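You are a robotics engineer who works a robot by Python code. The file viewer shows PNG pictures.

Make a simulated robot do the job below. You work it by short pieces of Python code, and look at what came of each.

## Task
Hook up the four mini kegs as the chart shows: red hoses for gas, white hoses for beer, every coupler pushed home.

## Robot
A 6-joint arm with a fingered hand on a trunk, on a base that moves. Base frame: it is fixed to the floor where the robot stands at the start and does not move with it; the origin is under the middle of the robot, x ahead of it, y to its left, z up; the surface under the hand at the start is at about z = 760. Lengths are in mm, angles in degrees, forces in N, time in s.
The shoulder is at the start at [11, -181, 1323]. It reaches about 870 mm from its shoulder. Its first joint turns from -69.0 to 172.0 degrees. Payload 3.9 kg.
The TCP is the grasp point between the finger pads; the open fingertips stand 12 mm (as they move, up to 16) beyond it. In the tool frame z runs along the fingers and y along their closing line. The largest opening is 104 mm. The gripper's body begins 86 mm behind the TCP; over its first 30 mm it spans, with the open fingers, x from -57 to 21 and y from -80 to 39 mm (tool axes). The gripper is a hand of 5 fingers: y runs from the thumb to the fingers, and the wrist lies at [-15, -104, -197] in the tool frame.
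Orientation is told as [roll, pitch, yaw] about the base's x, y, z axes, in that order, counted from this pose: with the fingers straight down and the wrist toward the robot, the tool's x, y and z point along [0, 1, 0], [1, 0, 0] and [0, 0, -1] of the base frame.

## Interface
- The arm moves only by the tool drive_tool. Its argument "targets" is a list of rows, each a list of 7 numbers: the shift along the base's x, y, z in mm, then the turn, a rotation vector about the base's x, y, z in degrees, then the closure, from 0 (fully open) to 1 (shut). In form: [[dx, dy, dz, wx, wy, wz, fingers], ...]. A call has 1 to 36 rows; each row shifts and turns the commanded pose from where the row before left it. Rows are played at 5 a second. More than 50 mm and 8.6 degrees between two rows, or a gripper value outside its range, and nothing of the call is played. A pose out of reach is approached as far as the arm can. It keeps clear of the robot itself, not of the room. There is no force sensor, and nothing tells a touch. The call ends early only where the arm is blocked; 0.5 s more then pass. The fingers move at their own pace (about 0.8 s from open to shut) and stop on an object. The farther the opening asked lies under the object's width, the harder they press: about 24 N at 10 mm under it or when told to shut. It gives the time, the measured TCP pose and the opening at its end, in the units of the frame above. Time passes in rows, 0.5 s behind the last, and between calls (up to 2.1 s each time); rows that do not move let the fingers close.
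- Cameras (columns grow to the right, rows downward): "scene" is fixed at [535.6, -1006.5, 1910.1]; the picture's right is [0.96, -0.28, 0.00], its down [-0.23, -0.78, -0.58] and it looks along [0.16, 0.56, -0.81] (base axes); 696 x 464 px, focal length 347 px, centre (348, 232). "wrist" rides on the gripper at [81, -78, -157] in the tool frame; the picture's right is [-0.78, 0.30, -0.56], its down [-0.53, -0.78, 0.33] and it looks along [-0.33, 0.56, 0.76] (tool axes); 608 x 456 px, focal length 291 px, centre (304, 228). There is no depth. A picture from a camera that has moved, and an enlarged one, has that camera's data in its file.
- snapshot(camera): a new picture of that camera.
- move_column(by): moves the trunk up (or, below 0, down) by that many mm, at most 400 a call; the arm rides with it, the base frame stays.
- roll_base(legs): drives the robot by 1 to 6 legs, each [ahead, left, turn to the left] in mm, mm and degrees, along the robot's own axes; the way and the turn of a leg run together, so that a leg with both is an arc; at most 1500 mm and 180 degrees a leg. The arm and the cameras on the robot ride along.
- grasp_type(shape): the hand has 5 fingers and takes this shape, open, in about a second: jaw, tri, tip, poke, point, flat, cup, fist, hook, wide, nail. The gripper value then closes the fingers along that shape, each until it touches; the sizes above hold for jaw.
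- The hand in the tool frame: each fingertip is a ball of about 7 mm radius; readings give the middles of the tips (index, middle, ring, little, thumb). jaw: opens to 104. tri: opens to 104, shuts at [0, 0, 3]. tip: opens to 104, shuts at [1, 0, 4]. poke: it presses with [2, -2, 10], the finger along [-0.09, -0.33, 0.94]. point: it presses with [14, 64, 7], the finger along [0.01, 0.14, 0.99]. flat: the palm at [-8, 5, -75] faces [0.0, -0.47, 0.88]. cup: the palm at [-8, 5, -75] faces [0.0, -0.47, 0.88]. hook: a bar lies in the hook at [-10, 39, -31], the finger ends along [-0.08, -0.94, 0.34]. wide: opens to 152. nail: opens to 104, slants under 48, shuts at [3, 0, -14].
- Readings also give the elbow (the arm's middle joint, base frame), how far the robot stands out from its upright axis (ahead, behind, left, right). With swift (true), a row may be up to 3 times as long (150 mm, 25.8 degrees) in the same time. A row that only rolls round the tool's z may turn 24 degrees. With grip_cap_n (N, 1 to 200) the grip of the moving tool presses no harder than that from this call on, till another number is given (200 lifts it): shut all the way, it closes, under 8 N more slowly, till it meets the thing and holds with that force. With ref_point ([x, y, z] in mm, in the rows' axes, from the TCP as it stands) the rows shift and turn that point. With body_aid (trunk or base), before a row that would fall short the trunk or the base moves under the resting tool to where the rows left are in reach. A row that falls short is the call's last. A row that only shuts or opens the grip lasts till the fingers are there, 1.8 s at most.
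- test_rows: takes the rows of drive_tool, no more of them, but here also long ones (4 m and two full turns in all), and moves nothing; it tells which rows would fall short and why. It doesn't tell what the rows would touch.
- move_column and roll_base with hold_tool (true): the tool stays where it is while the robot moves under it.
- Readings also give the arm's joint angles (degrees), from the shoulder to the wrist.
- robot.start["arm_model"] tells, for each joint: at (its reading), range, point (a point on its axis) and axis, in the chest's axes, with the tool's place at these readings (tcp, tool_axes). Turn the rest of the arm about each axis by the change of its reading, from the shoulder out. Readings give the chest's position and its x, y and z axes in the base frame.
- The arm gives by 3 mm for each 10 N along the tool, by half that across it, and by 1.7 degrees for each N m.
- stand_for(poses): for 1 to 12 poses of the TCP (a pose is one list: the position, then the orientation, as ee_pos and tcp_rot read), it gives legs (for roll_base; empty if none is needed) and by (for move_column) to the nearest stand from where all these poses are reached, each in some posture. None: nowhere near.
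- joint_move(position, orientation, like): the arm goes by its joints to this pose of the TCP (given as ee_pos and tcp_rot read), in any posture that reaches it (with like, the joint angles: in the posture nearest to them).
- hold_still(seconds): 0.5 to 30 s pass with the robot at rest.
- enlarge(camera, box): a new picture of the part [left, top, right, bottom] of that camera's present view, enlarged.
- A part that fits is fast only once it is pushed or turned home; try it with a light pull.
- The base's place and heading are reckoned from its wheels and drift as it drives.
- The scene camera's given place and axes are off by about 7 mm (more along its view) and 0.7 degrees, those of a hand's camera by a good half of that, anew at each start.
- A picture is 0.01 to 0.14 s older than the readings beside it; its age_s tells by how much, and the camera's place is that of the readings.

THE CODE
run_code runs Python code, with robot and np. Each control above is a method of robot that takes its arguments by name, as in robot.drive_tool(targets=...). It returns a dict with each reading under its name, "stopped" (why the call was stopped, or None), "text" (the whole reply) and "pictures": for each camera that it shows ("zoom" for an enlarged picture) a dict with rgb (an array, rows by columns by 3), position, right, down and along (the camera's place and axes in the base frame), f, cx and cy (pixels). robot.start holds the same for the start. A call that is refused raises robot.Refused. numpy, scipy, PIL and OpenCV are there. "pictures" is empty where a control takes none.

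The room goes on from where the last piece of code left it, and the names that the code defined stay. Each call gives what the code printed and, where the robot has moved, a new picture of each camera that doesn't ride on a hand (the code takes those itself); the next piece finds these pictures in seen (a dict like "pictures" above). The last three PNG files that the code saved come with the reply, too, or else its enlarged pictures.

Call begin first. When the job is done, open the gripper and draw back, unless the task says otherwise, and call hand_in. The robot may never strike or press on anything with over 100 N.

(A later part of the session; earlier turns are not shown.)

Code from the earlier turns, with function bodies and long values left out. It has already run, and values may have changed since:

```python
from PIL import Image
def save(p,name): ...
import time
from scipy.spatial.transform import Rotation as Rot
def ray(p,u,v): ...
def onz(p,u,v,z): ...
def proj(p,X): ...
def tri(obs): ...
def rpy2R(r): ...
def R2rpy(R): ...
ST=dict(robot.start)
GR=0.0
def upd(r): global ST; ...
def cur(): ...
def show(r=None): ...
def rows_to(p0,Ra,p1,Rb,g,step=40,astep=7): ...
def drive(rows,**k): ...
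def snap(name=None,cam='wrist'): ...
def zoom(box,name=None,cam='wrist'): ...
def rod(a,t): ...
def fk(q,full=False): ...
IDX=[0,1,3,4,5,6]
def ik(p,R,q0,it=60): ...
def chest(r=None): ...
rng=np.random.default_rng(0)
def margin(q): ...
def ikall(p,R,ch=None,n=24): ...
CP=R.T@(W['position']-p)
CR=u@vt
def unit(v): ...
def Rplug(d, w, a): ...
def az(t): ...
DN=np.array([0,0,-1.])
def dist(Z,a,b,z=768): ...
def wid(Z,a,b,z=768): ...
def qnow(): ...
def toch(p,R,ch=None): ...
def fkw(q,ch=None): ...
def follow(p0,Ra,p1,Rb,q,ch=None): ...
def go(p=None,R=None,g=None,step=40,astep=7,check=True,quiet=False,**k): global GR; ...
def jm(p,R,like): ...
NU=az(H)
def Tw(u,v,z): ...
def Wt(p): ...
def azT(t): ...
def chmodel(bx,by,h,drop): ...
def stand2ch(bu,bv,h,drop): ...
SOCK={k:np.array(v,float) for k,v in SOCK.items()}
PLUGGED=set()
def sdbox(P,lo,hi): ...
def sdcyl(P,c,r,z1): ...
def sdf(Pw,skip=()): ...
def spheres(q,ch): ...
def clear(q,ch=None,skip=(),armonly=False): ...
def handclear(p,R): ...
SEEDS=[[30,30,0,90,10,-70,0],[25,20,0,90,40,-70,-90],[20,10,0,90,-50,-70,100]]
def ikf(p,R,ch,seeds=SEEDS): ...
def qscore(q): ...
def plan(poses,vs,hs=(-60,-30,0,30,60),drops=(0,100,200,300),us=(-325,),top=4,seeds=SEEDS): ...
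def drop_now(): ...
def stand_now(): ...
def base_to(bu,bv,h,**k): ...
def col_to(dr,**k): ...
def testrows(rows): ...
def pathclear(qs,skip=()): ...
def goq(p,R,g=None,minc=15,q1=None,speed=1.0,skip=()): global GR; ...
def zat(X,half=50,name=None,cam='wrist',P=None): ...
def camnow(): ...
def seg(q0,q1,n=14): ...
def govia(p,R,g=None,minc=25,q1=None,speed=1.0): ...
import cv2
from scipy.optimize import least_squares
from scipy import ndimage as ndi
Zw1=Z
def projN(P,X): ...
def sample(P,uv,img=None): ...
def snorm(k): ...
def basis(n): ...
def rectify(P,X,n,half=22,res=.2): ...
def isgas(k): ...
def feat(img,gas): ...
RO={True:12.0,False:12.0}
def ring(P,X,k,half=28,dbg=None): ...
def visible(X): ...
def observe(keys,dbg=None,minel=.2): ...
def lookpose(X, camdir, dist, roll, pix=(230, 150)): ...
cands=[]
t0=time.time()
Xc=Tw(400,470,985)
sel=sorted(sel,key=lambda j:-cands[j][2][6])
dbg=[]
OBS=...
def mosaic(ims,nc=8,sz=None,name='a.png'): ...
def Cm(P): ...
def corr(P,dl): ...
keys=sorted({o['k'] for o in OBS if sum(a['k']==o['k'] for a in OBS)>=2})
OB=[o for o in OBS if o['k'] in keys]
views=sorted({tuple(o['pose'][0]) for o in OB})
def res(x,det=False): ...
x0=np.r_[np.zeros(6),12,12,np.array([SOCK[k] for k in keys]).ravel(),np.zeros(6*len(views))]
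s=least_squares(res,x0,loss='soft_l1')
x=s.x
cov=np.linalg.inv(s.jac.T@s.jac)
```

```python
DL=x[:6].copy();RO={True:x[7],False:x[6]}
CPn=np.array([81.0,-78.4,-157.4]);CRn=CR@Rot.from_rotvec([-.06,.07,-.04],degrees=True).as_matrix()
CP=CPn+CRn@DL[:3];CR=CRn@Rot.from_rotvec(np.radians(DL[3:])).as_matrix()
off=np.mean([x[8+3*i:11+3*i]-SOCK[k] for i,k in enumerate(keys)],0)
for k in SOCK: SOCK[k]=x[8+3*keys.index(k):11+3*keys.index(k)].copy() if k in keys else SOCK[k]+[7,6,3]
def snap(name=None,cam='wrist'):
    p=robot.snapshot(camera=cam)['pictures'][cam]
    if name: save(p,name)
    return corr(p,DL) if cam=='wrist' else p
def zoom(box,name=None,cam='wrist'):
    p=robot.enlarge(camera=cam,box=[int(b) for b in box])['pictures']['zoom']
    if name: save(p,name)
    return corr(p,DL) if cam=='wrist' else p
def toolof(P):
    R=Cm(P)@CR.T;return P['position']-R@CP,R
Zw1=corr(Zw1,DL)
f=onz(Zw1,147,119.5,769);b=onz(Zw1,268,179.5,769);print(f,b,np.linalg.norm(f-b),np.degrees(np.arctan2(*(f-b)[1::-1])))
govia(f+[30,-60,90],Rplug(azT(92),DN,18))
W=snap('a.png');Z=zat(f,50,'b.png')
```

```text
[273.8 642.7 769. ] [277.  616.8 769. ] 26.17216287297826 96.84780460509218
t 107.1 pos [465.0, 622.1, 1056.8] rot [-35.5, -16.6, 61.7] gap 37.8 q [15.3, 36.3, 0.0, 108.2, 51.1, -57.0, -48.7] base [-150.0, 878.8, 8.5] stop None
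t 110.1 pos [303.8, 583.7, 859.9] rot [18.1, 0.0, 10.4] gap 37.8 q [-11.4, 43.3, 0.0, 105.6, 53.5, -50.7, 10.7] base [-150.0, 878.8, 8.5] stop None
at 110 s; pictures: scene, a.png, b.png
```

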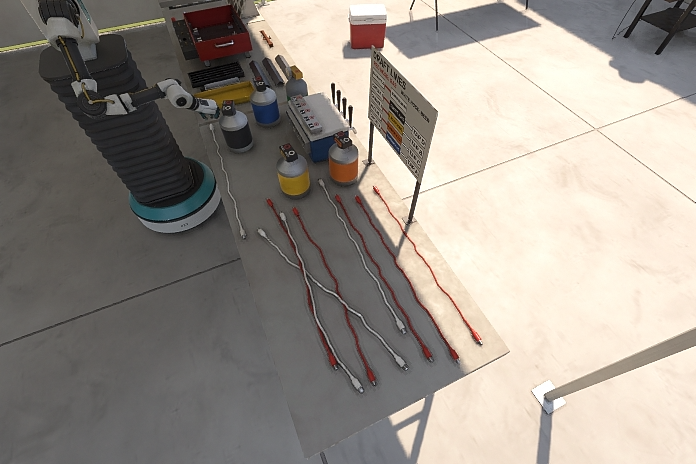

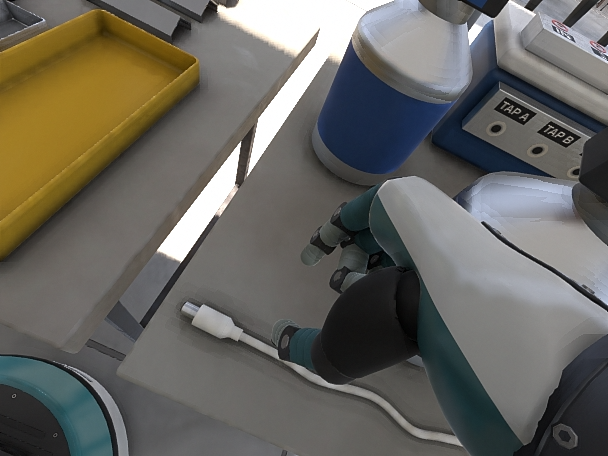

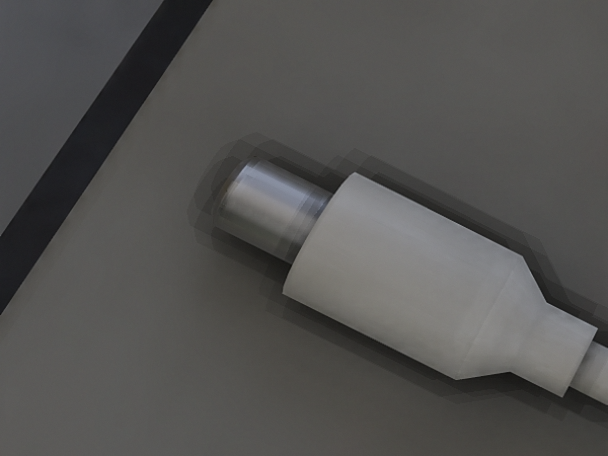

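```python
np.set_printoptions(precision=1)
f,e=tri([(Zw1,147,119.5),(Z,319,232)]);print(f,e)
b,e=tri([(Zw1,268,179.5),(Z,489,318.5)]);print(b,e,np.linalg.norm(f-b))
zc=(f[2]+b[2])/2
for nm,a_,b_ in [('front',(355,172),(283,292)),('rear',(522,257),(456,380)),('neck',(547,302),(510,372)),('neckend',(597,329),(563,397)),('tipbase',(333,193),(295,263)),('tipend',(250,160),(214,226))]:
    m=onz(Z,(a_[0]+b_[0])/2,(a_[1]+b_[1])/2,zc);o,d1=ray(Z,*a_);o,d2=ray(Z,*b_)
    print(nm,round(float((m-f)@unit(f-b)),1),round(float(np.linalg.norm(m-o)*np.linalg.norm(d1-d2)),2))
print(toolof(Z)[0],cur()[0])
```

```text
[278.  643.9 754.6] [array([-0.1, -0.6]), array([0.2, 0.8])]
[280.6 616.5 756.2] [array([0.1, 0.3]), array([-0.1, -0.4])] 27.56430408508689
front -0.1 18.53
rear -27.5 18.6
neck -33.8 10.57
neckend -42.2 10.16
tipbase 0.8 10.59
tipend 13.5 9.95
[304.4 585.  859.9] [303.8 583.7 859.9]
at 110 s; pictures: none, as the robot has not moved
```

```python
Zw2=Z
govia(f+[20,110,130],Rplug(azT(92),DN,18))
W=snap();Z=zat((f+b)/2,50,'a.png')
print(proj(Z,f),proj(Z,b))
ZS=zat(f,58,'b.png','scene')
```

```text
t 111.5 pos [298.0, 754.8, 887.2] rot [17.5, -0.1, 10.2] gap 37.8 q [-2.3, 5.4, 0.0, 116.3, 19.7, -75.6, 7.9] base [-150.0, 878.8, 8.5] stop None
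[233.9 193.7] [390.5 271.7]
at 111 s; pictures: scene, a.png, b.png
```

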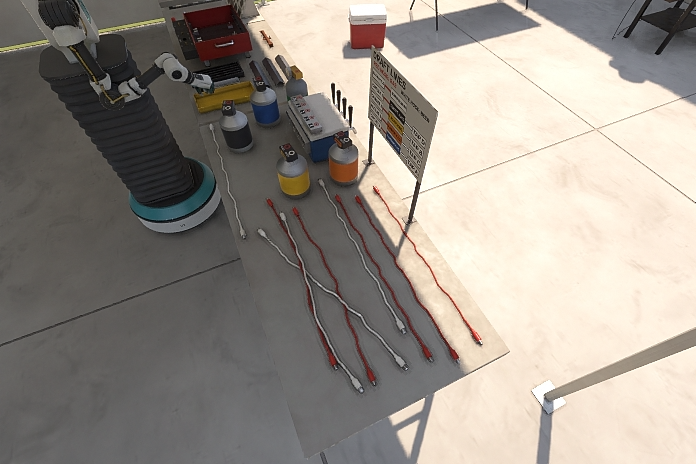

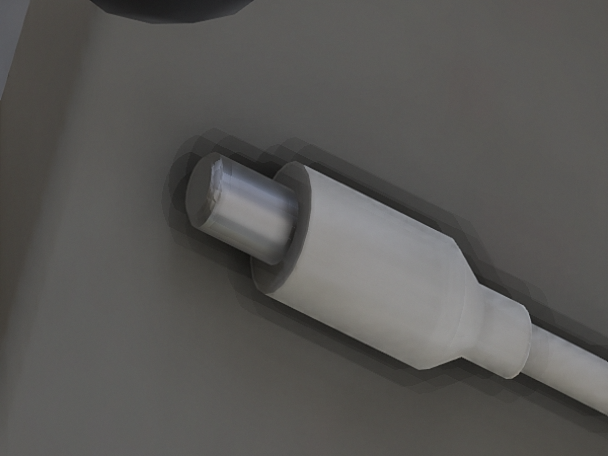

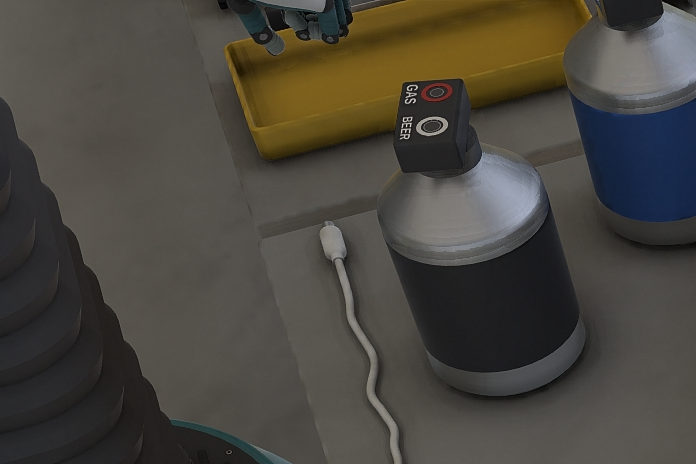

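```python
Zw3=Z
f,e=tri([(Zw1,147,119.5),(Zw2,319,232),(Zw3,281,228)]);print(f,e)
b,e=tri([(Zw1,268,179.5),(Zw2,489,318.5),(Zw3,437,303.5)]);print(b,e,np.linalg.norm(f-b))
zc=(f[2]+b[2])/2;Z=Zw2
for nm,a_,b_ in [('front',(355,172),(283,292)),('rear',(522,257),(456,380)),('neck',(547,302),(510,372)),('neckend',(597,329),(563,397)),('tipbase',(333,193),(295,263)),('tipend',(250,160),(214,226))]:
    m=onz(Z,(a_[0]+b_[0])/2,(a_[1]+b_[1])/2,zc);o,d1=ray(Z,*a_);o,d2=ray(Z,*b_)
    print(nm,round(float((m-f)@unit(f-b)),1),round(float(np.linalg.norm(m-o)*np.linalg.norm(d1-d2)),2))
print('tip',tri([(Zw2,230,192),(Zw3,202,191)]))
dbg=[];SO=[]
for k in SOCK:
    if k in 'ABCD': continue
    o=ring(zat(SOCK[k],58,None,'scene'),SOCK[k],k,34,dbg)
    if o: print(k,o['X']-SOCK[k],round(o['rad'],2),round(o['inl'],2));SO.append(o)
mosaic(dbg,7,(140,140))
```

```text
[274.7 642.  769.6] [array([ 5.8, -2.3]), array([-6.1,  2.8]), array([-2.4,  0.5])]
[277.4 616.1 770.8] [array([ 5.7, -2.1]), array([-5.1,  1.3]), array([-2.7,  1.6])] 26.126421695604133
front -0.6 17.53
rear -26.6 17.6
neck -32.6 10.0
neckend -40.5 9.62
tipbase 0.3 10.02
tipend 12.2 9.42
tip (array([273.4, 654.8, 769. ]), [array([-0.5,  0.6]), array([ 0.3, -0.7])])
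IN [ -9.7 -11.1   0. ] 11.69 0.82
o1 [ -9.6 -11.1   0. ] 11.64 0.83
o2 [ -9.3 -11.2   0. ] 11.56 0.78
o3 [ -9.1 -11.2   0. ] 11.48 0.89
o4 [ -8.8 -11.5   0. ] 11.52 0.96
lG [ -7.7 -12.3   0. ] 12.24 0.86
lB [ -7.5 -12.    0. ] 11.59 0.93
aG [ -9.8 -11.5   0. ] 12.28 0.81
aB [-10.5 -10.6   0. ] 11.65 0.98
pG [ -9.3 -13.9   0. ] 12.49 0.57
pB [ -9.2 -14.4   0. ] 11.63 0.84
sG [ -8.1 -16.9   0. ] 12.32 0.71
sB [ -7.8 -17.3   0. ] 11.61 0.9
bot [-10.3 -12.2   0. ] 11.85 0.73
at 111 s; pictures: a.png
```

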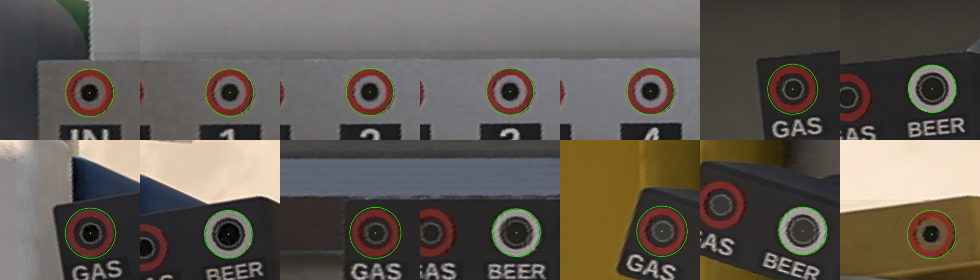

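```python
ZT=770.0
def pickpose(f,d,phi=18,back=15,dz=0,roll=0):
    d=unit([d[0],d[1],0]);w=DN if phi<90 else -DN
    w=Rot.from_rotvec(d*np.radians(roll)).as_matrix()@w
    R=Rplug(d,w,phi);g=np.array([f[0],f[1],ZT-.5+dz])-d*back
    return g-R@[0.3,0,3.6],R
pp,Rp=pickpose(f,f-b)
govia(pp+[0,0,50],Rp) and go(pp+[0,0,15],Rp,step=20) and go(pp,Rp,step=8)
W=snap();Z=zat(cur()[0],70,'a.png');print(pp,toolof(Z)[0],ST['fingertips'])
```

```text
t 112.7 pos [276.3, 627.2, 822.3] rot [18.2, 0.1, 5.7] gap 37.8 q [-14.5, 31.0, 0.0, 107.7, 38.8, -50.9, 14.7] base [-150.0, 878.8, 8.5] stop None
t 113.5 pos [278.3, 624.5, 786.3] rot [18.3, 0.0, 5.9] gap 37.8 q [-12.7, 27.4, 0.0, 101.0, 39.5, -48.0, 8.5] base [-150.0, 878.8, 8.5] stop None
t 114.3 pos [273.6, 625.7, 773.2] rot [17.6, -0.3, 6.2] gap 37.8 q [-12.7, 26.0, 0.0, 99.0, 39.2, -46.6, 6.0] base [-150.0, 878.8, 8.5] stop None
[276.4 625.7 772.8] [274.8 627.9 773.1] [[-0.2, 27.1, 4.3], [-9.0, -3.9, -47.6], [-24.9, -6.5, -55.2], [-37.0, -7.7, -60.6], [0.7, -26.5, 2.6]]
at 114 s; pictures: scene, a.png
```

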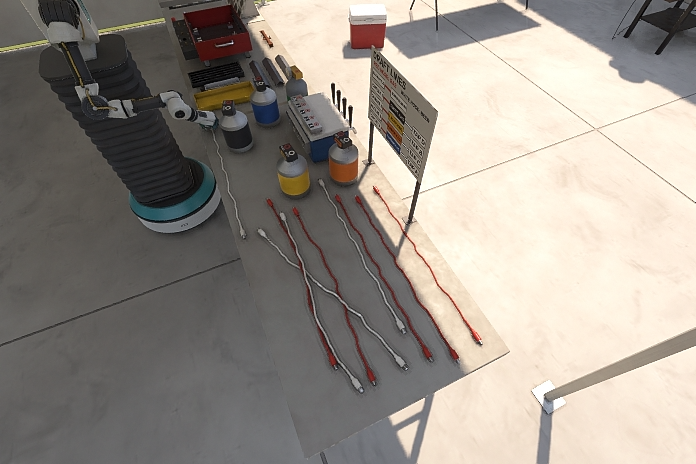

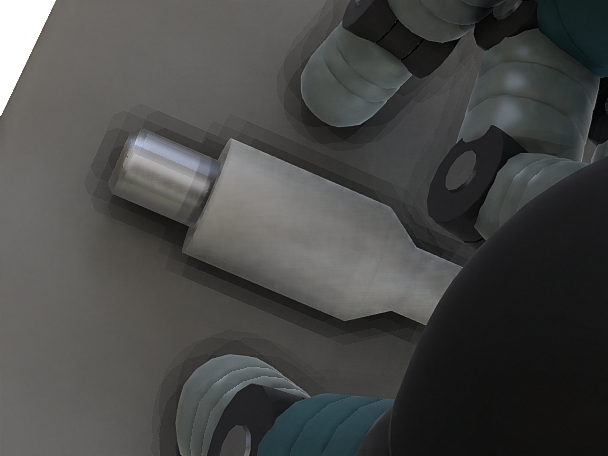

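```python
def nudge(d,rv=(0,0,0),g=None,n=None,**k):
    global GR
    if g is not None: GR=g
    d=np.array(d,float);rv=np.array(rv,float);n=n or max(1,int(np.ceil(max(np.linalg.norm(d)/30,np.linalg.norm(rv)/6))))
    return drive([[*map(float,d/n),*map(float,rv/n),float(GR)]]*n,**k)
nudge([1.5,-2.6,-0.5]);show()
nudge([0,0,0],g=0.8);nudge([0,0,0],g=1.0);show();print(ST['fingertips'])
Z=zat(cur()[0],70,'a.png')
nudge([0,0,60],n=5);show();print(ST['fingertips'])
Z=zat(cur()[0],70,'b.png')
```

```text
t 114.9 pos [276.5, 622.9, 772.5] rot [17.6, -0.3, 6.2] gap 37.8 q [-12.4, 26.3, 0.0, 98.6, 39.7, -46.5, 5.7] base [-150.0, 878.8, 8.5] stop None
t 117.2 pos [276.3, 623.0, 772.3] rot [17.6, -0.3, 6.2] gap 9.6 q [-12.4, 26.3, 0.0, 98.6, 39.6, -46.5, 5.7] base [-150.0, 878.8, 8.5] stop None
[[1.5, 11.2, 4.5], [-9.2, -2.7, -52.2], [-24.7, -7.5, -59.8], [-36.4, -6.7, -65.3], [0.4, -14.3, 3.0]]
t 118.7 pos [276.5, 624.4, 831.5] rot [17.6, -0.3, 6.2] gap 9.5 q [-15.2, 32.5, 0.0, 109.5, 38.7, -51.3, 15.8] base [-150.0, 878.8, 8.5] stop None
[[1.5, 11.2, 4.5], [-9.3, -2.3, -59.2], [-25.4, -4.0, -66.8], [-37.4, -4.6, -70.2], [0.4, -14.3, 3.0]]
at 119 s; pictures: scene, a.png, b.png
```

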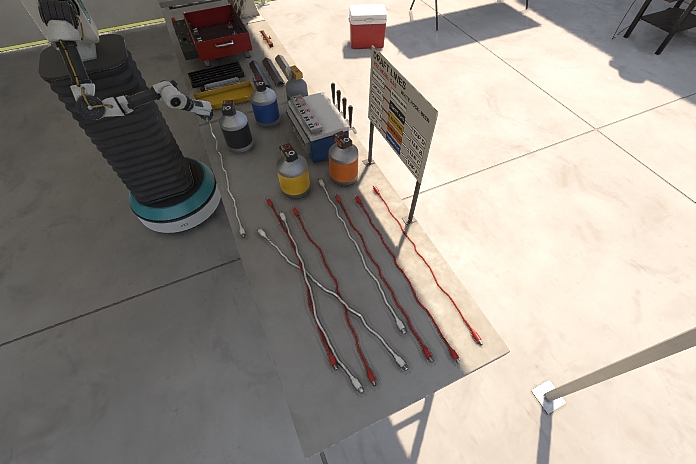

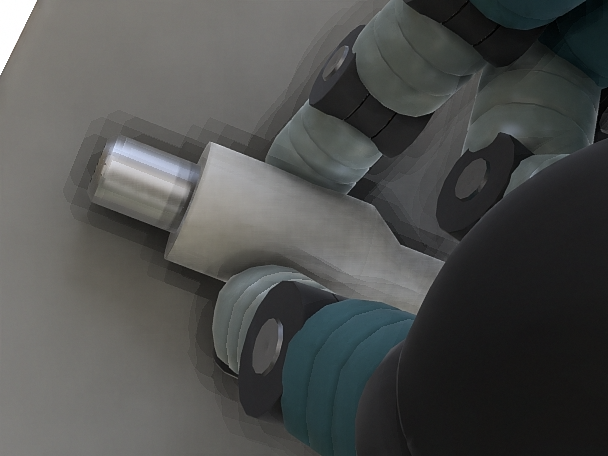

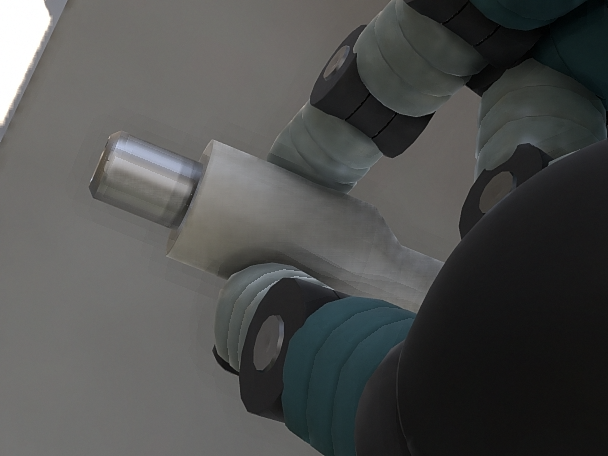

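```python
RB=8.8;LB=26.1;LT=12.7
def plugmodel(F,d,campos,rt,inhand=True):
    d=unit(d);pts=[];tan=[]
    v=campos-F;vp=v-d*(v@d);Dp=np.linalg.norm(vp);e1=vp/Dp;e2=np.cross(d,e1)
    def side(r,ss,sg):
        c=r/Dp;o=r*(c*e1+sg*np.sqrt(1-c*c)*e2)
        for s_ in ss: pts.append(F+d*s_+o);tan.append(d)
    def arc(r,s_,a):
        for t in np.radians(a): pts.append(F+d*s_+r*(np.cos(t)*e1+np.sin(t)*e2));tan.append(-np.sin(t)*e1+np.cos(t)*e2)
    for sg in (1,-1):
        side(rt,np.linspace(3,10.5,10),sg);side(RB,np.linspace(-1,-7,10),sg);side(RB,np.linspace(-8,-25,12),sg)
    arc(RB,0,np.linspace(-80,80,30))
    return np.array(pts),np.array(tan)
def fitplug(Z,F,d,rt,name=None,search=(14,8,5,3,3),zfix=None,prior=None):
    img=ndi.gaussian_filter(np.log(np.asarray(Z['rgb'],np.float32)+25),(.8,.8,0));d=unit(d);F=np.array(F,float)
    a1=unit(np.cross(d,Z['along']));a2=np.cross(d,a1);x=np.zeros(5);F0=F.copy();d0=d.copy()
    def pose(x): return F0+x[:3],unit(d0+np.radians(x[3])*a1+np.radians(x[4])*a2)
    for sr in search:
        pts,tan=plugmodel(*pose(x),Z['position'],rt);uv=projN(Z,pts);t=projN(Z,pts+tan*.1)-uv;t/=np.linalg.norm(t,axis=1)[:,None];nr=np.stack([-t[:,1],t[:,0]],1)
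        ks=np.arange(-sr-1,sr+1.01,.5)
        pr=np.mean([sample(Z,uv[:,None]+ks[None,:,None]*nr[:,None]+t[:,None]*j,img) for j in (-2,0,2)],0)
        g=np.linalg.norm(np.gradient(pr,axis=1),axis=2);gw=g*np.exp(-.5*(ks/(sr*1.2))**2);j=gw[:,1:-1].argmax(1)+1;ii=np.arange(len(j))
        den=g[ii,j-1]-2*g[ii,j]+g[ii,j+1];sub=np.clip(.5*(g[ii,j-1]-g[ii,j+1])/np.where(np.abs(den)>1e-9,den,-1e-9),-1,1)
        tgt=uv+(ks[j]+sub*.5)[:,None]*nr;w=np.clip(g[ii,j]/.03,0,1)
        def r_(x):
            Fx,dx=pose(x);e=((projN(Z,plugmodel(Fx,dx,Z['position'],rt)[0])-tgt)*nr).sum(1)*w
            ex=[(Fx[2]-zfix)/.3,dx[2]/.01] if zfix is not None else []
            return np.r_[e,x[:3]/15,x[3:]/12,ex]
        s=least_squares(r_,x,loss='cauchy',f_scale=max(.6,sr/5));x=s.x
    F,d=pose(x);inl=(np.abs(s.fun[:len(w)])<1)&(w>.3)
    if name:
        im=np.ascontiguousarray(np.clip(np.asarray(Z['rgb']).astype(float)*1.3,0,255).astype(np.uint8))
        for p_,ok in zip(projN(Z,plugmodel(F,d,Z['position'],rt)[0]),inl): cv2.circle(im,(int((p_[0]-.5)*8),int((p_[1]-.5)*8)),10,(0,255,0) if ok else (255,0,255),-1,cv2.LINE_AA,3)
        for p_ in projN(Z,np.array([F+d*LT,F])): cv2.drawMarker(im,(int(p_[0]),int(p_[1])),(255,255,0),cv2.MARKER_CROSS,10)
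        Image.fromarray(im).save(name)
    return F,d,float(inl.mean())
def inhand(Ft,dt,rt,name='a.png',tries=True):
    p,R=cur();Z=zat(p+R@Ft,50);p,R=toolof(Z);best=None
    offs=[np.zeros(3)]+([np.array(o,float) for o in [(2.5,0,0),(-2.5,0,0),(0,2,0),(0,-2,0),(0,0,-4),(2.5,0,-4),(-2.5,0,-4)]] if tries else [])
    for o in offs:
        F,d,q=fitplug(Z,p+R@(Ft+o),R@dt,rt)
        if best is None or q>best[2]: best=(F,d,q)
        if q>.8: break
    F,d,q=fitplug(Z,best[0],best[1],rt,name,search=(4,3,3))
    Ft,dt=R.T@(F-p),R.T@d
    print('inhand F',Ft,'phi',round(np.degrees(np.arctan2(dt[2],dt[0])),1),'yaw',round(np.degrees(np.arcsin(dt[1])),1),'inl',round(q,2),'axis@pinch',Ft-dt*((Ft-[.5,0,3.5])@dt),'back',round((Ft-[.5,0,3.5])@dt,1))
    return Ft,dt
d18=np.array([np.cos(np.radians(18)),0,np.sin(np.radians(18))])
FT,DT=inhand(np.array([.3,-1,2])+15*d18,d18,5.0)
f1,d1,q=fitplug(Zw2,f,f-b,5.0,'b.png');print(f1,d1*100,q)
print(fitplug(Zw1,f,f-b,5.0),fitplug(Zw3,f,f-b,5.0))
```

```text
inhand F [16.3 -2.4  5.2] phi 19.8 yaw -0.2 inl 0.67 axis@pinch [ 1.8 -2.3 -0. ] back 15.5
[274.8 640.9 773. ] [-11.1  99.4  -0.2] 0.9893617021276596
(array([272.1, 642.3, 775.1]), array([-0.1,  1. ,  0. ]), 0.9893617021276596) (array([274.1, 644.5, 775.1]), array([-0.1,  1. ,  0. ]), 0.9680851063829787)
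at 119 s; pictures: a.png, b.png
```

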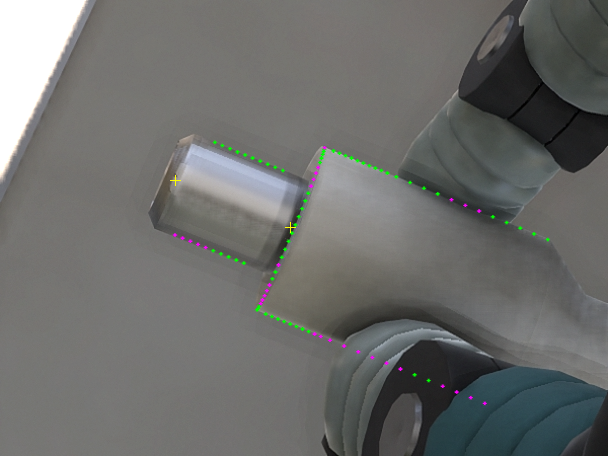

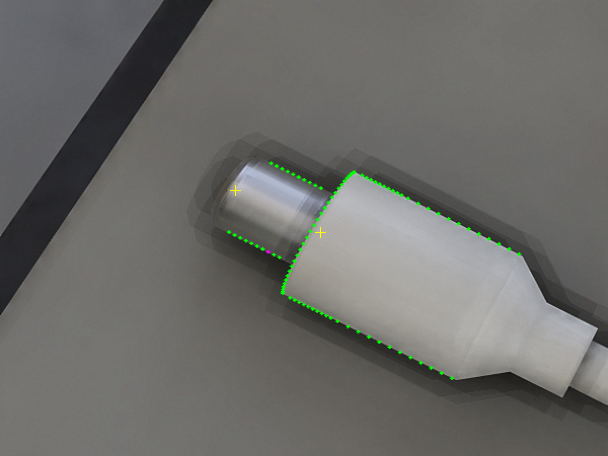

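```python
RB=8.97;LB=26.3;LT=13.0
def plugmodel(F,d,campos,rt):
    d=unit(d);pts=[];tan=[]
    v=campos-F;vp=v-d*(v@d);Dp=np.linalg.norm(vp);e1=vp/Dp;e2=np.cross(d,e1)
    def side(r,ss,sg):
        c=r/Dp;o=r*(c*e1+sg*np.sqrt(1-c*c)*e2)
        for s_ in ss: pts.append(F+d*s_+o);tan.append(d)
    def arc(r,s_,a):
        for t in np.radians(a): pts.append(F+d*s_+r*(np.cos(t)*e1+np.sin(t)*e2));tan.append(-np.sin(t)*e1+np.cos(t)*e2)
    for sg in (1,-1):
        side(rt,np.linspace(3,10.5,10),sg);side(RB,np.linspace(-1,-7,10),sg);side(RB,np.linspace(-8,-25,12),sg)
    arc(RB,0,np.linspace(-80,80,30))
    if FAR: arc(RB,0,np.linspace(100,135,6));arc(RB,0,-np.linspace(100,135,6))
    return np.array(pts),np.array(tan)
FAR=True
p,R=cur();Z=zat(p+R@FT,50);p,R=toolof(Z)
for ph in (12,16,20,24):
    dd=np.array([np.cos(np.radians(ph)),0,np.sin(np.radians(ph))])
    F,d,q=fitplug(Z,p+R@(FT+[0,1,2]),R@dd,5.0,'b.png' if ph==16 else None,search=(6,4,3,3));Ft,dt=R.T@(F-p),R.T@d
    print(ph,Ft,round(np.degrees(np.arctan2(dt[2],dt[0])),1),round(np.degrees(np.arcsin(dt[1])),1),q)
im=np.asarray(Z['rgb'])[110:350,130:400].astype(float);im=np.clip((im-60)*2.5,0,255).astype(np.uint8)
Image.fromarray(cv2.resize(im,None,fx=3,fy=3,interpolation=cv2.INTER_CUBIC)).save('a.png')
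```

```text
12 [14.3 -0.2 11. ] 18.4 -1.9 0.5660377358490566
16 [14.3 -0.2 10.9] 18.3 -1.9 0.5471698113207547
20 [14.5 -0.  11.3] 21.7 -0.5 0.5849056603773585
24 [15.3 -0.8  9.4] 22.4 -0.6 0.5377358490566038
at 119 s; pictures: b.png, a.png
```

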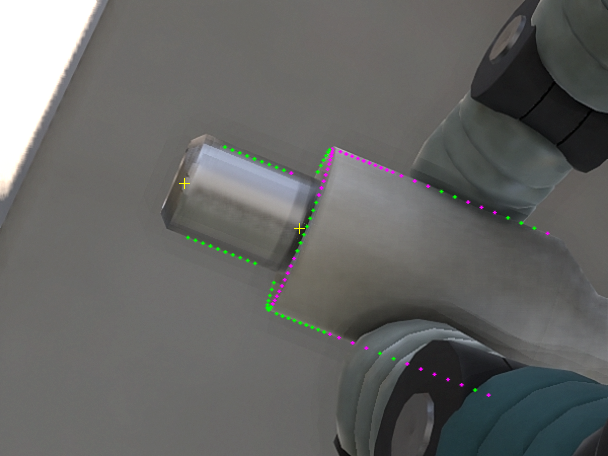

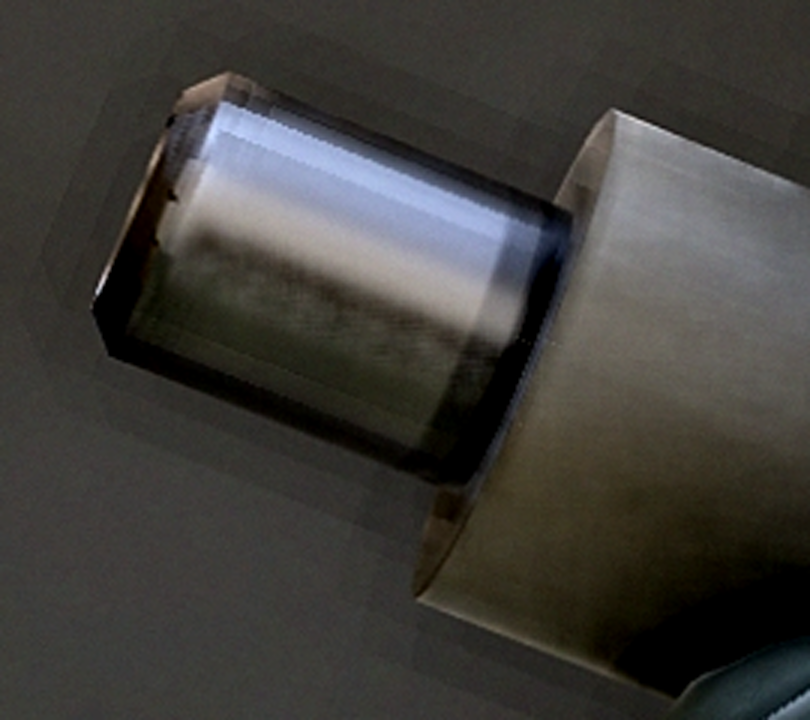

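```python
_ts=np.linspace(3,10.5,10);_bs=np.r_[np.linspace(-.8,-7,10),np.linspace(-8,-25,10)]
_aa=np.radians(np.r_[np.linspace(-80,80,26),np.linspace(100,132,5),-np.linspace(100,132,5)])
def plugmodel(F,d,campos,rt):
    v=campos-F;vp=v-d*(v@d);Dp=np.linalg.norm(vp);e1=vp/Dp;e2=np.array([d[1]*e1[2]-d[2]*e1[1],d[2]*e1[0]-d[0]*e1[2],d[0]*e1[1]-d[1]*e1[0]])
    P=[]
    for sg in (1,-1):
        for r_,ss in ((rt,_ts),(RB,_bs)):
            c=r_/Dp;P.append(F+ss[:,None]*d+r_*(c*e1+sg*np.sqrt(1-c*c)*e2))
    T=[np.tile(d,(60,1))]
    P.append(F+RB*(np.cos(_aa)[:,None]*e1+np.sin(_aa)[:,None]*e2));T.append(-np.sin(_aa)[:,None]*e1+np.cos(_aa)[:,None]*e2)
    return np.vstack(P),np.vstack(T)
def prep(Z):
    if 'lg' not in Z: Z['lg']=ndi.gaussian_filter(np.log(np.asarray(Z['rgb'],np.float32)+25),(.8,.8,0))
    return Z['lg']
def profiles(Z,F,d,rt,ks):
    pts,tan=plugmodel(F,d,Z['position'],rt);uv=projN(Z,pts);t=projN(Z,pts+tan*.1)-uv;t/=np.linalg.norm(t,axis=1)[:,None];nr=np.stack([-t[:,1],t[:,0]],1)
    pr=np.mean([sample(Z,uv[:,None]+ks[None,:,None]*nr[:,None]+t[:,None]*j,prep(Z)) for j in (-2,0,2)],0)
    return uv,nr,np.linalg.norm(np.gradient(pr,axis=1),axis=2)
def pscore(Z,F,d,rt):
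    ks=np.arange(-4,4.01,.5);uv,nr,g=profiles(Z,F,d,rt,ks);c=g[:,7:10].mean(1)
    return np.clip((c-.5*np.minimum(g[:,:3].mean(1),g[:,-3:].mean(1)))/.02,0,1)*np.clip(c/(g.max(1)+1e-6),0,1)**2
def fitplug(Z,F,d,rt,name=None,search=(12,6,4,3),zfix=None,hold=0):
    d=unit(d);F0=np.array(F,float);d0=d.copy();v=unit(F0-Z['position'])
    a1=unit(np.cross(d,v));a2=np.cross(d,a1);B=np.array([a1,np.cross(v,a1),v]).T;x=np.zeros(5)
    def pose(x): return F0+B@x[:3],unit(d0+np.radians(x[3])*a1+np.radians(x[4])*a2)
    for it,sr in enumerate(search):
        ks=np.arange(-sr-1,sr+1.01,.5);uv,nr,g=profiles(Z,*pose(x),rt,ks)
        gw=g*np.exp(-.5*(ks/(sr*1.0))**2);j=gw[:,1:-1].argmax(1)+1;ii=np.arange(len(j))
        den=g[ii,j-1]-2*g[ii,j]+g[ii,j+1];sub=np.clip(.5*(g[ii,j-1]-g[ii,j+1])/np.where(den<-1e-9,den,-1e9),-1,1)
        tgt=uv+(ks[j]+sub*.5)[:,None]*nr;w=np.clip(g[ii,j]/.02,0,1)
        pw=np.array([.05,.05,3,.08,3]) if it<hold else np.array([.05,.05,.05,.08,.08])
        fs=max(.6,sr/5)
        def r_(x):
            Fx,dx=pose(x);e=((projN(Z,plugmodel(Fx,dx,Z['position'],rt)[0])-tgt)*nr).sum(1)*w
            e=np.sign(e)*fs*np.sqrt(np.log1p((e/fs)**2))
            return np.r_[e,x*pw,[(Fx[2]-zfix)/.2,dx[2]/.004] if zfix is not None else []]
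        x=least_squares(r_,x,method='lm',max_nfev=60).x
    F,d=pose(x);sc=pscore(Z,F,d,rt)
    if name: drawplug(Z,F,d,rt,name)
    return F,d,float(sc.mean())
def drawplug(Z,F,d,rt,name,extra=()):
    sc=pscore(Z,F,d,rt);im=np.asarray(Z['rgb']).astype(float);im=np.ascontiguousarray(np.clip(im*min(2,235/np.percentile(im,97)),0,255).astype(np.uint8))
    for p_,ok in zip(projN(Z,plugmodel(F,d,Z['position'],rt)[0]),sc>.4): cv2.circle(im,(int((p_[0]-.5)*8),int((p_[1]-.5)*8)),9,(0,255,0) if ok else (255,0,255),-1,cv2.LINE_AA,3)
    for p_ in projN(Z,np.array([F+d*LT,F,*extra])): cv2.drawMarker(im,(int(p_[0]),int(p_[1])),(255,255,0),cv2.MARKER_CROSS,10)
    if name: Image.fromarray(im).save(name)
    return im
def coarse(Z,F,d,rt,rng_mm=5,rots=(-8,-4,0,4,8)):
    lg=prep(Z);gx=cv2.Sobel(lg,cv2.CV_32F,1,0,ksize=3)/8;gy=cv2.Sobel(lg,cv2.CV_32F,0,1,ksize=3)/8
    v=unit(F-Z['position']);a1=unit(np.cross(d,v));a2=np.cross(v,a1);best=[]
    k=Z['f']/((F-Z['position'])@Z['along']);m=int(rng_mm*k);Hh,Ww=lg.shape[:2];gs=np.arange(-m,m+1,2)
    G=[ndi.maximum_filter(np.clip(np.linalg.norm(gx*np.cos(a)+gy*np.sin(a),axis=2)/.04,0,1)**2,5) for a in np.radians(np.arange(0,180,15))]
    G=np.array([ndi.uniform_filter(g_,3) for g_ in G]);G=G-.6*np.roll(G,6,0)
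    for ro in rots:
        dd=unit(d+np.radians(ro)*a1);pts,tan=plugmodel(F,dd,Z['position'],rt);uv=projN(Z,pts);t=projN(Z,pts+tan*.1)-uv
        ai=np.round(np.degrees(np.arctan2(t[:,0],-t[:,1]))/15).astype(int)%12
        Sx=np.zeros((len(gs),len(gs)))
        for (u_,v_),a in zip(uv,ai): Sx+=G[a][np.clip(int(v_)+gs,0,Hh-1)[:,None],np.clip(int(u_)+gs,0,Ww-1)[None,:]]
        iy,ix=np.unravel_index(Sx.argmax(),Sx.shape);best.append((Sx.max(),F+(np.array(Z['right'])*gs[ix]+np.array(Z['down'])*gs[iy])/k,dd))
    best.sort(key=lambda b:-b[0]);return best[0][1],best[0][2]
def multifit(Z,F,d,rt,tilts=(-9,-4.5,0,4.5,9),deps=(-4,0,4),co=5):
    if co: F,d=coarse(Z,F,d,rt,co)
    v=unit(F-Z['position']);a1=unit(np.cross(d,v));a2=np.cross(d,a1);out=[]
    for t in tilts:
        for dp in deps: out.append(fitplug(Z,F+v*dp,unit(d+np.radians(t)*a2),rt,search=(9,5,3,2.5),hold=2))
    out.sort(key=lambda o:-o[2]);return out
def inhand(Ft,dt,rt,name='a.png',**k):
    global ZH
    p,R=cur();ZH=Z=zat(p+R@Ft,50);p,R=toolof(Z)
    out=multifit(Z,p+R@Ft,R@dt,rt,**k);F,d,q=out[0];drawplug(Z,F,d,rt,name)
    Ft,dt=R.T@(F-p),R.T@d;pc=np.array([.5,0,3.5])
    print('inhand F',Ft,'phi',round(np.degrees(np.arctan2(dt[2],dt[0])),1),'yaw',round(np.degrees(np.arcsin(dt[1])),1),'score',round(q,2),'axis@pinch',Ft-dt*((Ft-pc)@dt),'back',round((Ft-pc)@dt,1),'| alt',[(round(o[2],2),round(float((o[0]-F)@Z['along']),1),round(float(np.degrees(np.arccos(min(1,o[1]@d)))),1)) for o in out[1:4]])
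    return Ft,dt
t0=time.time();FT,DT=inhand(np.array([.3,-1,2])+15*d18,d18,5.0);print(time.time()-t0)
for Z in (Zw1,Zw2,Zw3): print(multifit(Z,f,unit(f-b),5.0,(0,),(0,))[0])
```

```text
inhand F [14.6 -0.6  9.6] phi 27.8 yaw 1.4 score 0.47 axis@pinch [ 1.1 -1.   2.4] back 15.3 | alt [(0.46, -0.1, 0.1), (0.46, -1.5, 12.0), (0.46, -1.2, 11.9)]
5.400641918182373
(array([273.5, 642.8, 770. ]), array([-0.1,  1. ,  0. ]), 0.6856654286384583)
(array([275.7, 641.6, 768. ]), array([-0.1,  1. , -0. ]), 0.6595547795295715)
(array([275.1, 641.7, 769.3]), array([-0.1,  1. , -0. ]), 0.6958916187286377)
at 119 s; pictures: a.png
```

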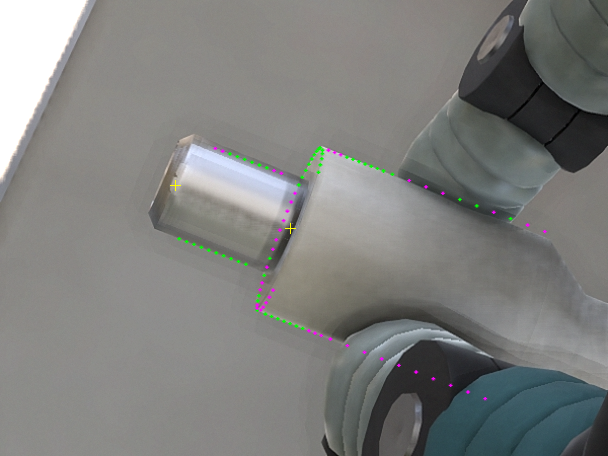

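```python
def profiles(Z,F,d,rt,ks):
    pts,tan=plugmodel(F,d,Z['position'],rt);uv=projN(Z,pts);t=projN(Z,pts+tan*.1)-uv;t/=np.linalg.norm(t,axis=1)[:,None];nr=np.stack([-t[:,1],t[:,0]],1)
    pr=np.mean([sample(Z,uv[:,None]+ks[None,:,None]*nr[:,None]+t[:,None]*j,prep(Z)) for j in (-2,0,2)],0)
    g=np.linalg.norm(np.gradient(pr,axis=1),axis=2)
    if unit(Z['position']-F)@d<0.015: g[-10:]=0
    return uv,nr,g
def pscore(Z,F,d,rt):
    ks=np.arange(-4,4.01,.5);uv,nr,g=profiles(Z,F,d,rt,ks);c=g[:,7:10].mean(1)
    sc=np.clip((c-.5*np.minimum(g[:,:3].mean(1),g[:,-3:].mean(1)))/.012,0,1)*np.clip(c/(g[:,4:-4].max(1)+1e-6),0,1)**2
    if unit(Z['position']-F)@d<0.015: sc[-10:]=.3
    return sc
p,R=toolof(ZH)
for o in multifit(ZH,p+R@(np.array([.3,-1,2])+15*d18),R@d18,5.0,(-12,-9,-6,-3,0,3,6,9),(0,)):
    dt=R.T@o[1];print(R.T@(o[0]-p),round(np.degrees(np.arctan2(dt[2],dt[0])),1),round(np.degrees(np.arcsin(dt[1])),1),round(o[2],3))
FT,DT=inhand(np.array([.3,-1,2])+15*d18,d18,5.0)
```

```text
[15.2 -1.1  8.4] 16.5 -2.2 0.505
[15.2 -1.1  8.6] 16.5 -2.2 0.505
[14.5 -0.6  9.8] 27.6 1.2 0.496
[14.5 -0.6  9.7] 27.5 1.1 0.496
[13.6  0.1 11.4] 21.6 -0.4 0.481
[13.8 -0.1 10.9] 21.5 -0.5 0.469
[15.1 -0.9  8.9] 18.6 -1.8 0.466
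[16.2 -1.3  8.2] 10.3 -4.8 0.453
inhand F [15.2 -1.1  8.6] phi 16.6 yaw -2.2 score 0.5 axis@pinch [ 0.3 -0.5  4.1] back 15.6 | alt [(0.5, -0.2, 0.1), (0.5, -0.3, 0.4), (0.5, 1.4, 11.6)]
at 119 s; pictures: a.png
```

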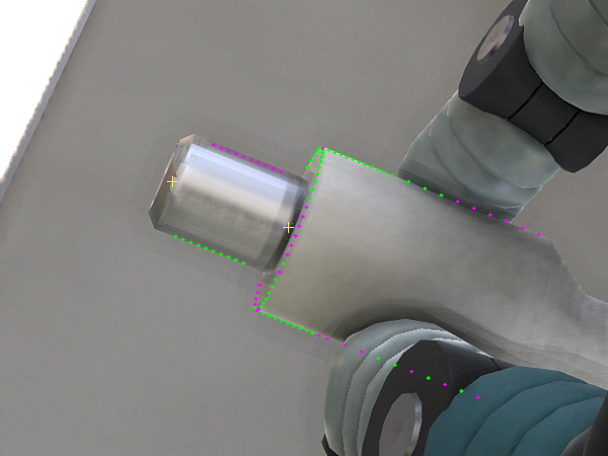

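```python
for k in SOCK: print(k,Wt(SOCK[k]),end='; ')
KEG={k:Wt((SOCK[k+'G']+SOCK[k+'B'])/2)[:2] for k in 'laps'}
print()
def Rtap(roll,phi=17): return Rplug(NU,Rot.from_rotvec(NU*np.radians(roll)).as_matrix()@DN,phi)
for roll in (0,20,40,60):
    R=Rtap(roll);p=SOCK['A']-R@FT
    print('roll',roll,R[:,2]*100,handclear(p,R));plan([(p,R),(p-NU*50+[0,0,200],R)],range(100,900,100),hs=(0,30,60),seeds=SEEDS[::2],top=3)
```

```text
IN [491.4 371.7 945.3]; o1 [491.7 317.5 945.4]; o2 [491.9 263.4 945.6]; o3 [492.1 209.3 945.7]; o4 [492.3 155.4 945.9]; A [421.1 362.6 841.8]; B [421.6 296.2 841.3]; C [422.1 229.9 841.3]; D [422.5 163.7 841.3]; lG [317.6  21.6 986. ]; lB [321.7 -20.4 986. ]; aG [545.3   3.1 986. ]; aB [552.3 -39.3 986. ]; pG [348.8 543.2 985.8]; pB [348.6 501.2 986. ]; sG [174.3 415.2 986.6]; sB [161.4 375.2 986.8]; bot [ 524.4  472.5 1017.5]; 
roll 0 [ 28.9   4.1 -95.6] [(0, 'kegp', 0), (5, 'box', 8), (8, 'bottle', 12)]
   (4.0, 13, 8, (-325, 800, 30, 100), [[32, 45, 47, -1, -75, 104], [11, 77, 87, 36, -100, 117]])
   (2.2, 2, 8, (-325, 600, 30, 0), [[42, 21, 27, -26, -69, 121], [32, 29, 81, -17, -111, 104]])
   (-1.5, 4, -3, (-325, 800, 0, 300), [[82, 11, 51, -29, -93, 79], [102, 12, 51, -34, -109, 65]])
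roll 20 [ 24.3  36.5 -89.9] [(6, 'box', 8), (41, 'man', 7), (51, 'bottle', 12)]
   (2.9, 3, 55, (-325, 700, 30, 0), [[40, 36, 28, 8, -62, 103], [15, 61, 87, 38, -98, 121]])
   (1.8, 2, 37, (-325, 600, 30, 0), [[36, 28, 41, 2, -72, 112], [27, 42, 89, 18, -111, 118]])
   (-1.0, 0, -2, (-325, 800, 0, 300), [[89, 17, 42, -8, -98, 80], [112, 17, 37, -15, -113, 73]])
roll 40 [ 20.2  65.  -73.3] [(6, 'box', 9), (41, 'man', 7), (79, 'table', 9)]
   (14.9, 15, 51, (-325, 600, 30, 0), [[36, 35, 40, 29, -69, 104], [17, 59, 92, 54, -95, 131]])
   (4.6, 5, 41, (-325, 500, 30, 0), [[36, 26, 47, 19, -73, 114], [29, 39, 93, 34, -108, 130]])
   (2.9, 3, 75, (-325, 200, 60, 0), [[26, 31, 58, 20, -77, 146], [22, 45, 99, 36, -110, 163]])
roll 60 [ 17.2  86.1 -47.8] [(6, 'box', 8), (25, 'man', 12), (62, 'table', 9)]
   (19.8, 20, 61, (-325, 500, 30, 100), [[29, 41, 69, 53, -81, 120], [27, 64, 99, 76, -93, 145]])
   (14.9, 15, 78, (-325, 400, 30, 0), [[39, 23, 43, 36, -67, 112], [29, 34, 94, 46, -98, 139]])
   (13.6, 14, 68, (-325, 500, 30, 0), [[38, 32, 39, 47, -67, 102], [18, 54, 94, 65, -86, 138]])
at 119 s; pictures: none, as the robot has not moved
```

```python
_sdf0=sdf
def sdf(Pw,skip=()):
    P=Wt(Pw);D={};Q=P-OFFS
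    D['table']=sdbox(Q,[0,-975,0],[705,610,760]);D['left']=sdbox(Q,[-20,650,0],[705,1700,810])
    for k,c in KEG.items():
        D['keg'+k]=np.minimum(np.minimum(sdcyl(P,c,66,920),sdcyl(P,c,45,940)),sdbox(P,[c[0]-24,c[1]-44,900],[c[0]+24,c[1]+44,986]))
    D['box']=np.minimum(sdbox(Q,[432,115,760],[630,400,925]),sdbox(Q,[414,120,815],[440,395,880]))
    D['man']=sdbox(Q,[450,120,900],[502,397,946]);D['taps']=sdbox(Q,[630,140,800],[680,380,985])
    D['bottle']=np.minimum(np.minimum(sdcyl(Q,np.array([514,520]),62,975),sdbox(Q,[495,445,900],[535,545,1018])),sdbox(Q,[465,500,990],[495,545,1045]))
    D['sign']=sdbox(Q,[650,-330,760],[690,90,1330])
    for k in PLUGGED:
        s=Wt(SOCK[k])
        D['pl'+k]=sdbox(P,s+[-60,-9,-9],s+[0,9,9]) if k in 'ABCD' else sdcyl(P,s[:2],9,s[2]+70)
    for k in skip: D.pop(k,None)
    return D
OFFS=np.array([7.5,5,0])
def ikpos(p,qpref,ch=None,dwant=None,wd=0):
    ch=ch or chest();qpref=np.array(qpref,float)
    def r_(x):
        q=qpref.copy();q[IDX]=x;pp,R=fkw(q,ch)
        return np.r_[(pp-p),(x-qpref[IDX])*.08,(R@DT-dwant)*wd if dwant is not None else []]
    lo=np.array([-55,12,25,-150,-103,-155]);hi=np.array([160,95,130,150,-20,155])
    x=least_squares(r_,np.clip(qpref[IDX],lo+1,hi-1),bounds=(lo,hi)).x;q=qpref.copy();q[IDX]=x;return q
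def gopos(p,qpref=None,speed=.7,minc=25,**k):
    q=ikpos(p,qnow() if qpref is None else qpref,**k);pp,R=fkw(q)
    if np.linalg.norm(pp-p)>25: print('far',pp-p);return False
    ok=govia(pp,R,q1=q,speed=speed,minc=minc);print('  T',Wt(cur()[0]),'plugdir',Wt(cur()[1]@DT+NU*300.7)*100);return ok
go(cur()[0]+[0,0,110],step=25)
gopos(Tw(70,520,1130))
base_to(-330,700,0)
gopos(Tw(120,280,1350))
zoom([130,20,400,260],'a.png','scene');FT,DT=inhand(FT,DT,5.0,'b.png')
```

```text
t 120.1 pos [275.4, 622.8, 940.8] rot [17.7, -0.3, 6.1] gap 9.5 q [-20.6, 53.9, 0.0, 125.7, 41.9, -51.9, 38.7] base [-150.0, 878.8, 8.5] stop None
t 123.0 pos [294.1, 566.0, 1131.2] rot [-0.5, 10.9, 10.2] gap 9.5 q [0.6, 88.4, 0.0, 130.4, 71.7, -71.5, 41.0] base [-150.0, 878.8, 8.5] stop None
  T [  70.7  518.6 1131.2] plugdir [-12.8  95.1 -28.1]
stand (-336, 694, 0.2, -6.0) None
t 128.3 pos [375.5, 336.6, 1348.6] rot [-10.9, -19.7, 7.4] gap 9.5 q [23.1, 98.7, 0.0, 128.4, 65.5, -66.0, 43.2] base [-133.3, 682.3, 8.4] stop None
  T [ 118.7  280.  1348.6] plugdir [ 13.1  88.5 -44.7]
inhand F [16.4 -0.   5. ] phi 3.0 yaw 1.2 score 0.51 axis@pinch [ 0.5 -0.4  4.2] back 16.0 | alt [(0.5, 0.1, 0.1), (0.47, 5.9, 15.9), (0.47, 4.9, 4.5)]
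at 129 s; pictures: scene, a.png, b.png
```

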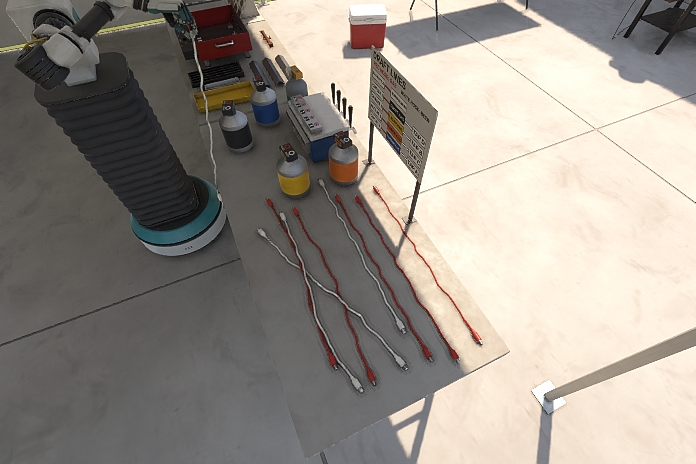

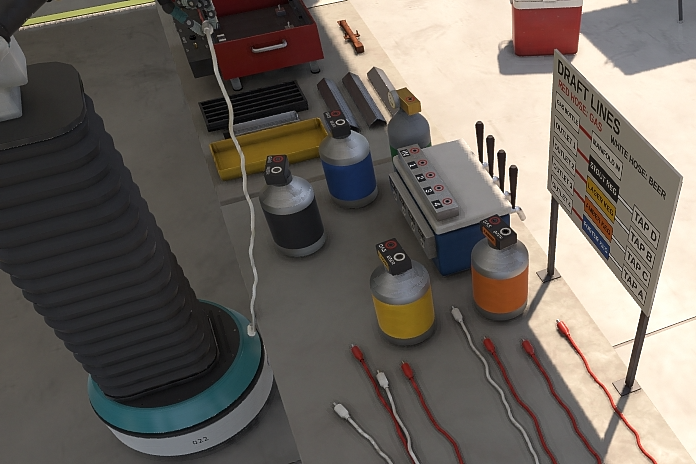

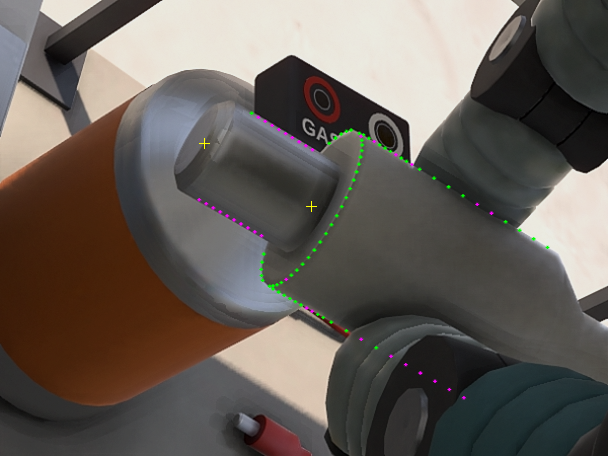

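```python
UP=-DN
gopos(Tw(110,280,1600),[110,40,0,70,30,-50,20],dwant=unit([0,.5,1]),wd=15)
gopos(Tw(200,250,1620),[110,30,0,60,30,-50,20],dwant=unit([0,.5,1]),wd=15)
upd(robot.hold_still(seconds=2))
W=snap('a.png');FT,DT=inhand(FT,DT,5.0,'b.png')
```

```text
NOT MOVED would fall short: row 16, 17, 18 (row 16: joint 4 at its end (1 is at the shoulder); short by 5.0 mm and 1.0 degrees; another posture of the arm reaches the last pose; with body_aid the robot looks for a place from which the rows are in reach) [  91.2   53.     0.    85.    78.3 -103.    60. ]
  T [ 118.7  280.  1348.6] plugdir [ 11.3  96.9 -21.8]
NOT MOVED would fall short: row 18, 19, 20, 21, 22, 23 (row 18: joint 4 at its end (1 is at the shoulder); short by 19.0 mm and 4.0 degrees; another posture of the arm reaches the last pose; with body_aid the robot looks for a place from which the rows are in reach) [ 108.7   38.5    0.    52.3   53.7 -100.    40.3]
  T [ 118.7  280.  1348.6] plugdir [ 11.3  96.9 -21.8]
inhand F [16.2 -0.4  4. ] phi 0.6 yaw 0.2 score 0.52 axis@pinch [ 0.5 -0.5  3.9] back 15.7 | alt [(0.51, -0.0, 0.0), (0.51, 0.0, 0.1), (0.51, -0.3, 0.2)]
at 134 s; pictures: scene, a.png, b.png
```

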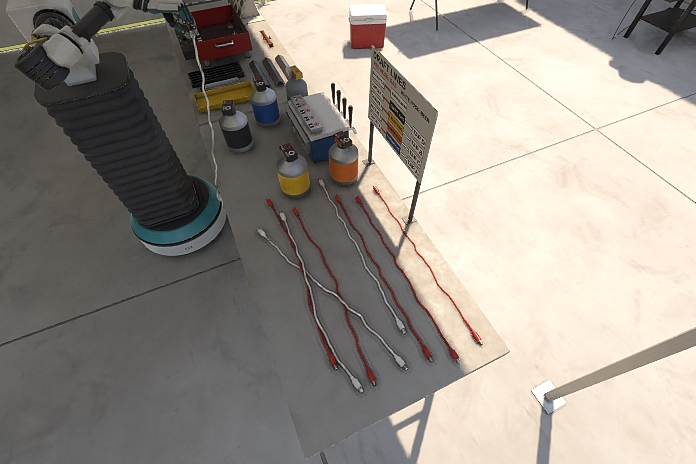

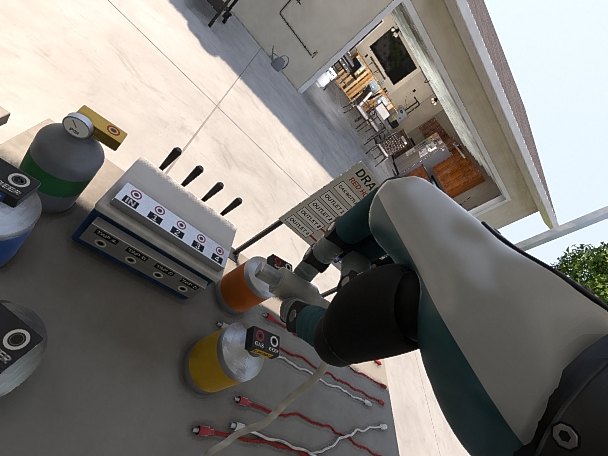

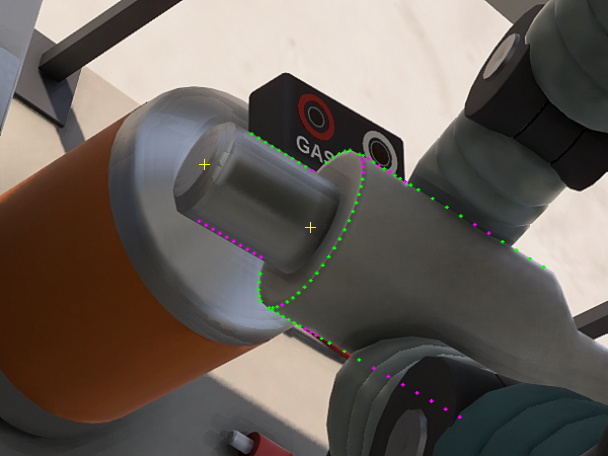

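```python
def detJ(q):
    pp,RR,pts,axs=fk(q,True);return np.linalg.det(np.array([np.r_[np.cross(axs[i],pp-pts[i])/300,axs[i]] for i in IDX]))
for q in [qnow(),[91,53,0,85,78,-103,60],[40,41,0,77,9,-76,5],[-22,103,0,110,43,-22,62],[-12,26,0,99,40,-46,6],[29,41,0,69,53,-81,120],[52,35,0,82,49,-53,-93]]: print(np.array(q),round(detJ(np.array(q,float)),2))
q=ikpos(Tw(170,260,1610),[110,30,0,60,30,-50,20],dwant=unit([0,.7,1]),wd=8);print(q,detJ(q),Wt(fkw(q)[0]),fkw(q)[1]@DT*100)
jm(*fkw(q),q)
upd(robot.hold_still(seconds=1))
W=snap('a.png');FT,DT=inhand(FT,DT,5.0,'b.png')
```

```text
[ 23.1  98.6   0.  128.4  65.4 -66.   43.2] 0.17
[  91   53    0   85   78 -103   60] -0.74
[ 40  41   0  77   9 -76   5] -0.92
[-22 103   0 110  43 -22  62] 0.16
[-12  26   0  99  40 -46   6] -0.79
[ 29  41   0  69  53 -81 120] -0.94
[ 52  35   0  82  49 -53 -93] -0.9
[  99.1   41.3    0.    73.7   54.8 -103.    39.1] -0.9041533228766653 [ 170.1  259.9 1610.1] [-10.4  65.6  74.8]
REFUSED it found no way there; nothing moved
inhand F [16.3 -0.2  4. ] phi -0.3 yaw 0.4 score 0.52 axis@pinch [ 0.5 -0.4  4.1] back 15.8 | alt [(0.52, -0.0, 0.0), (0.52, -0.0, 0.1), (0.51, -0.3, 0.2)]
at 135 s; pictures: scene, a.png, b.png
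```

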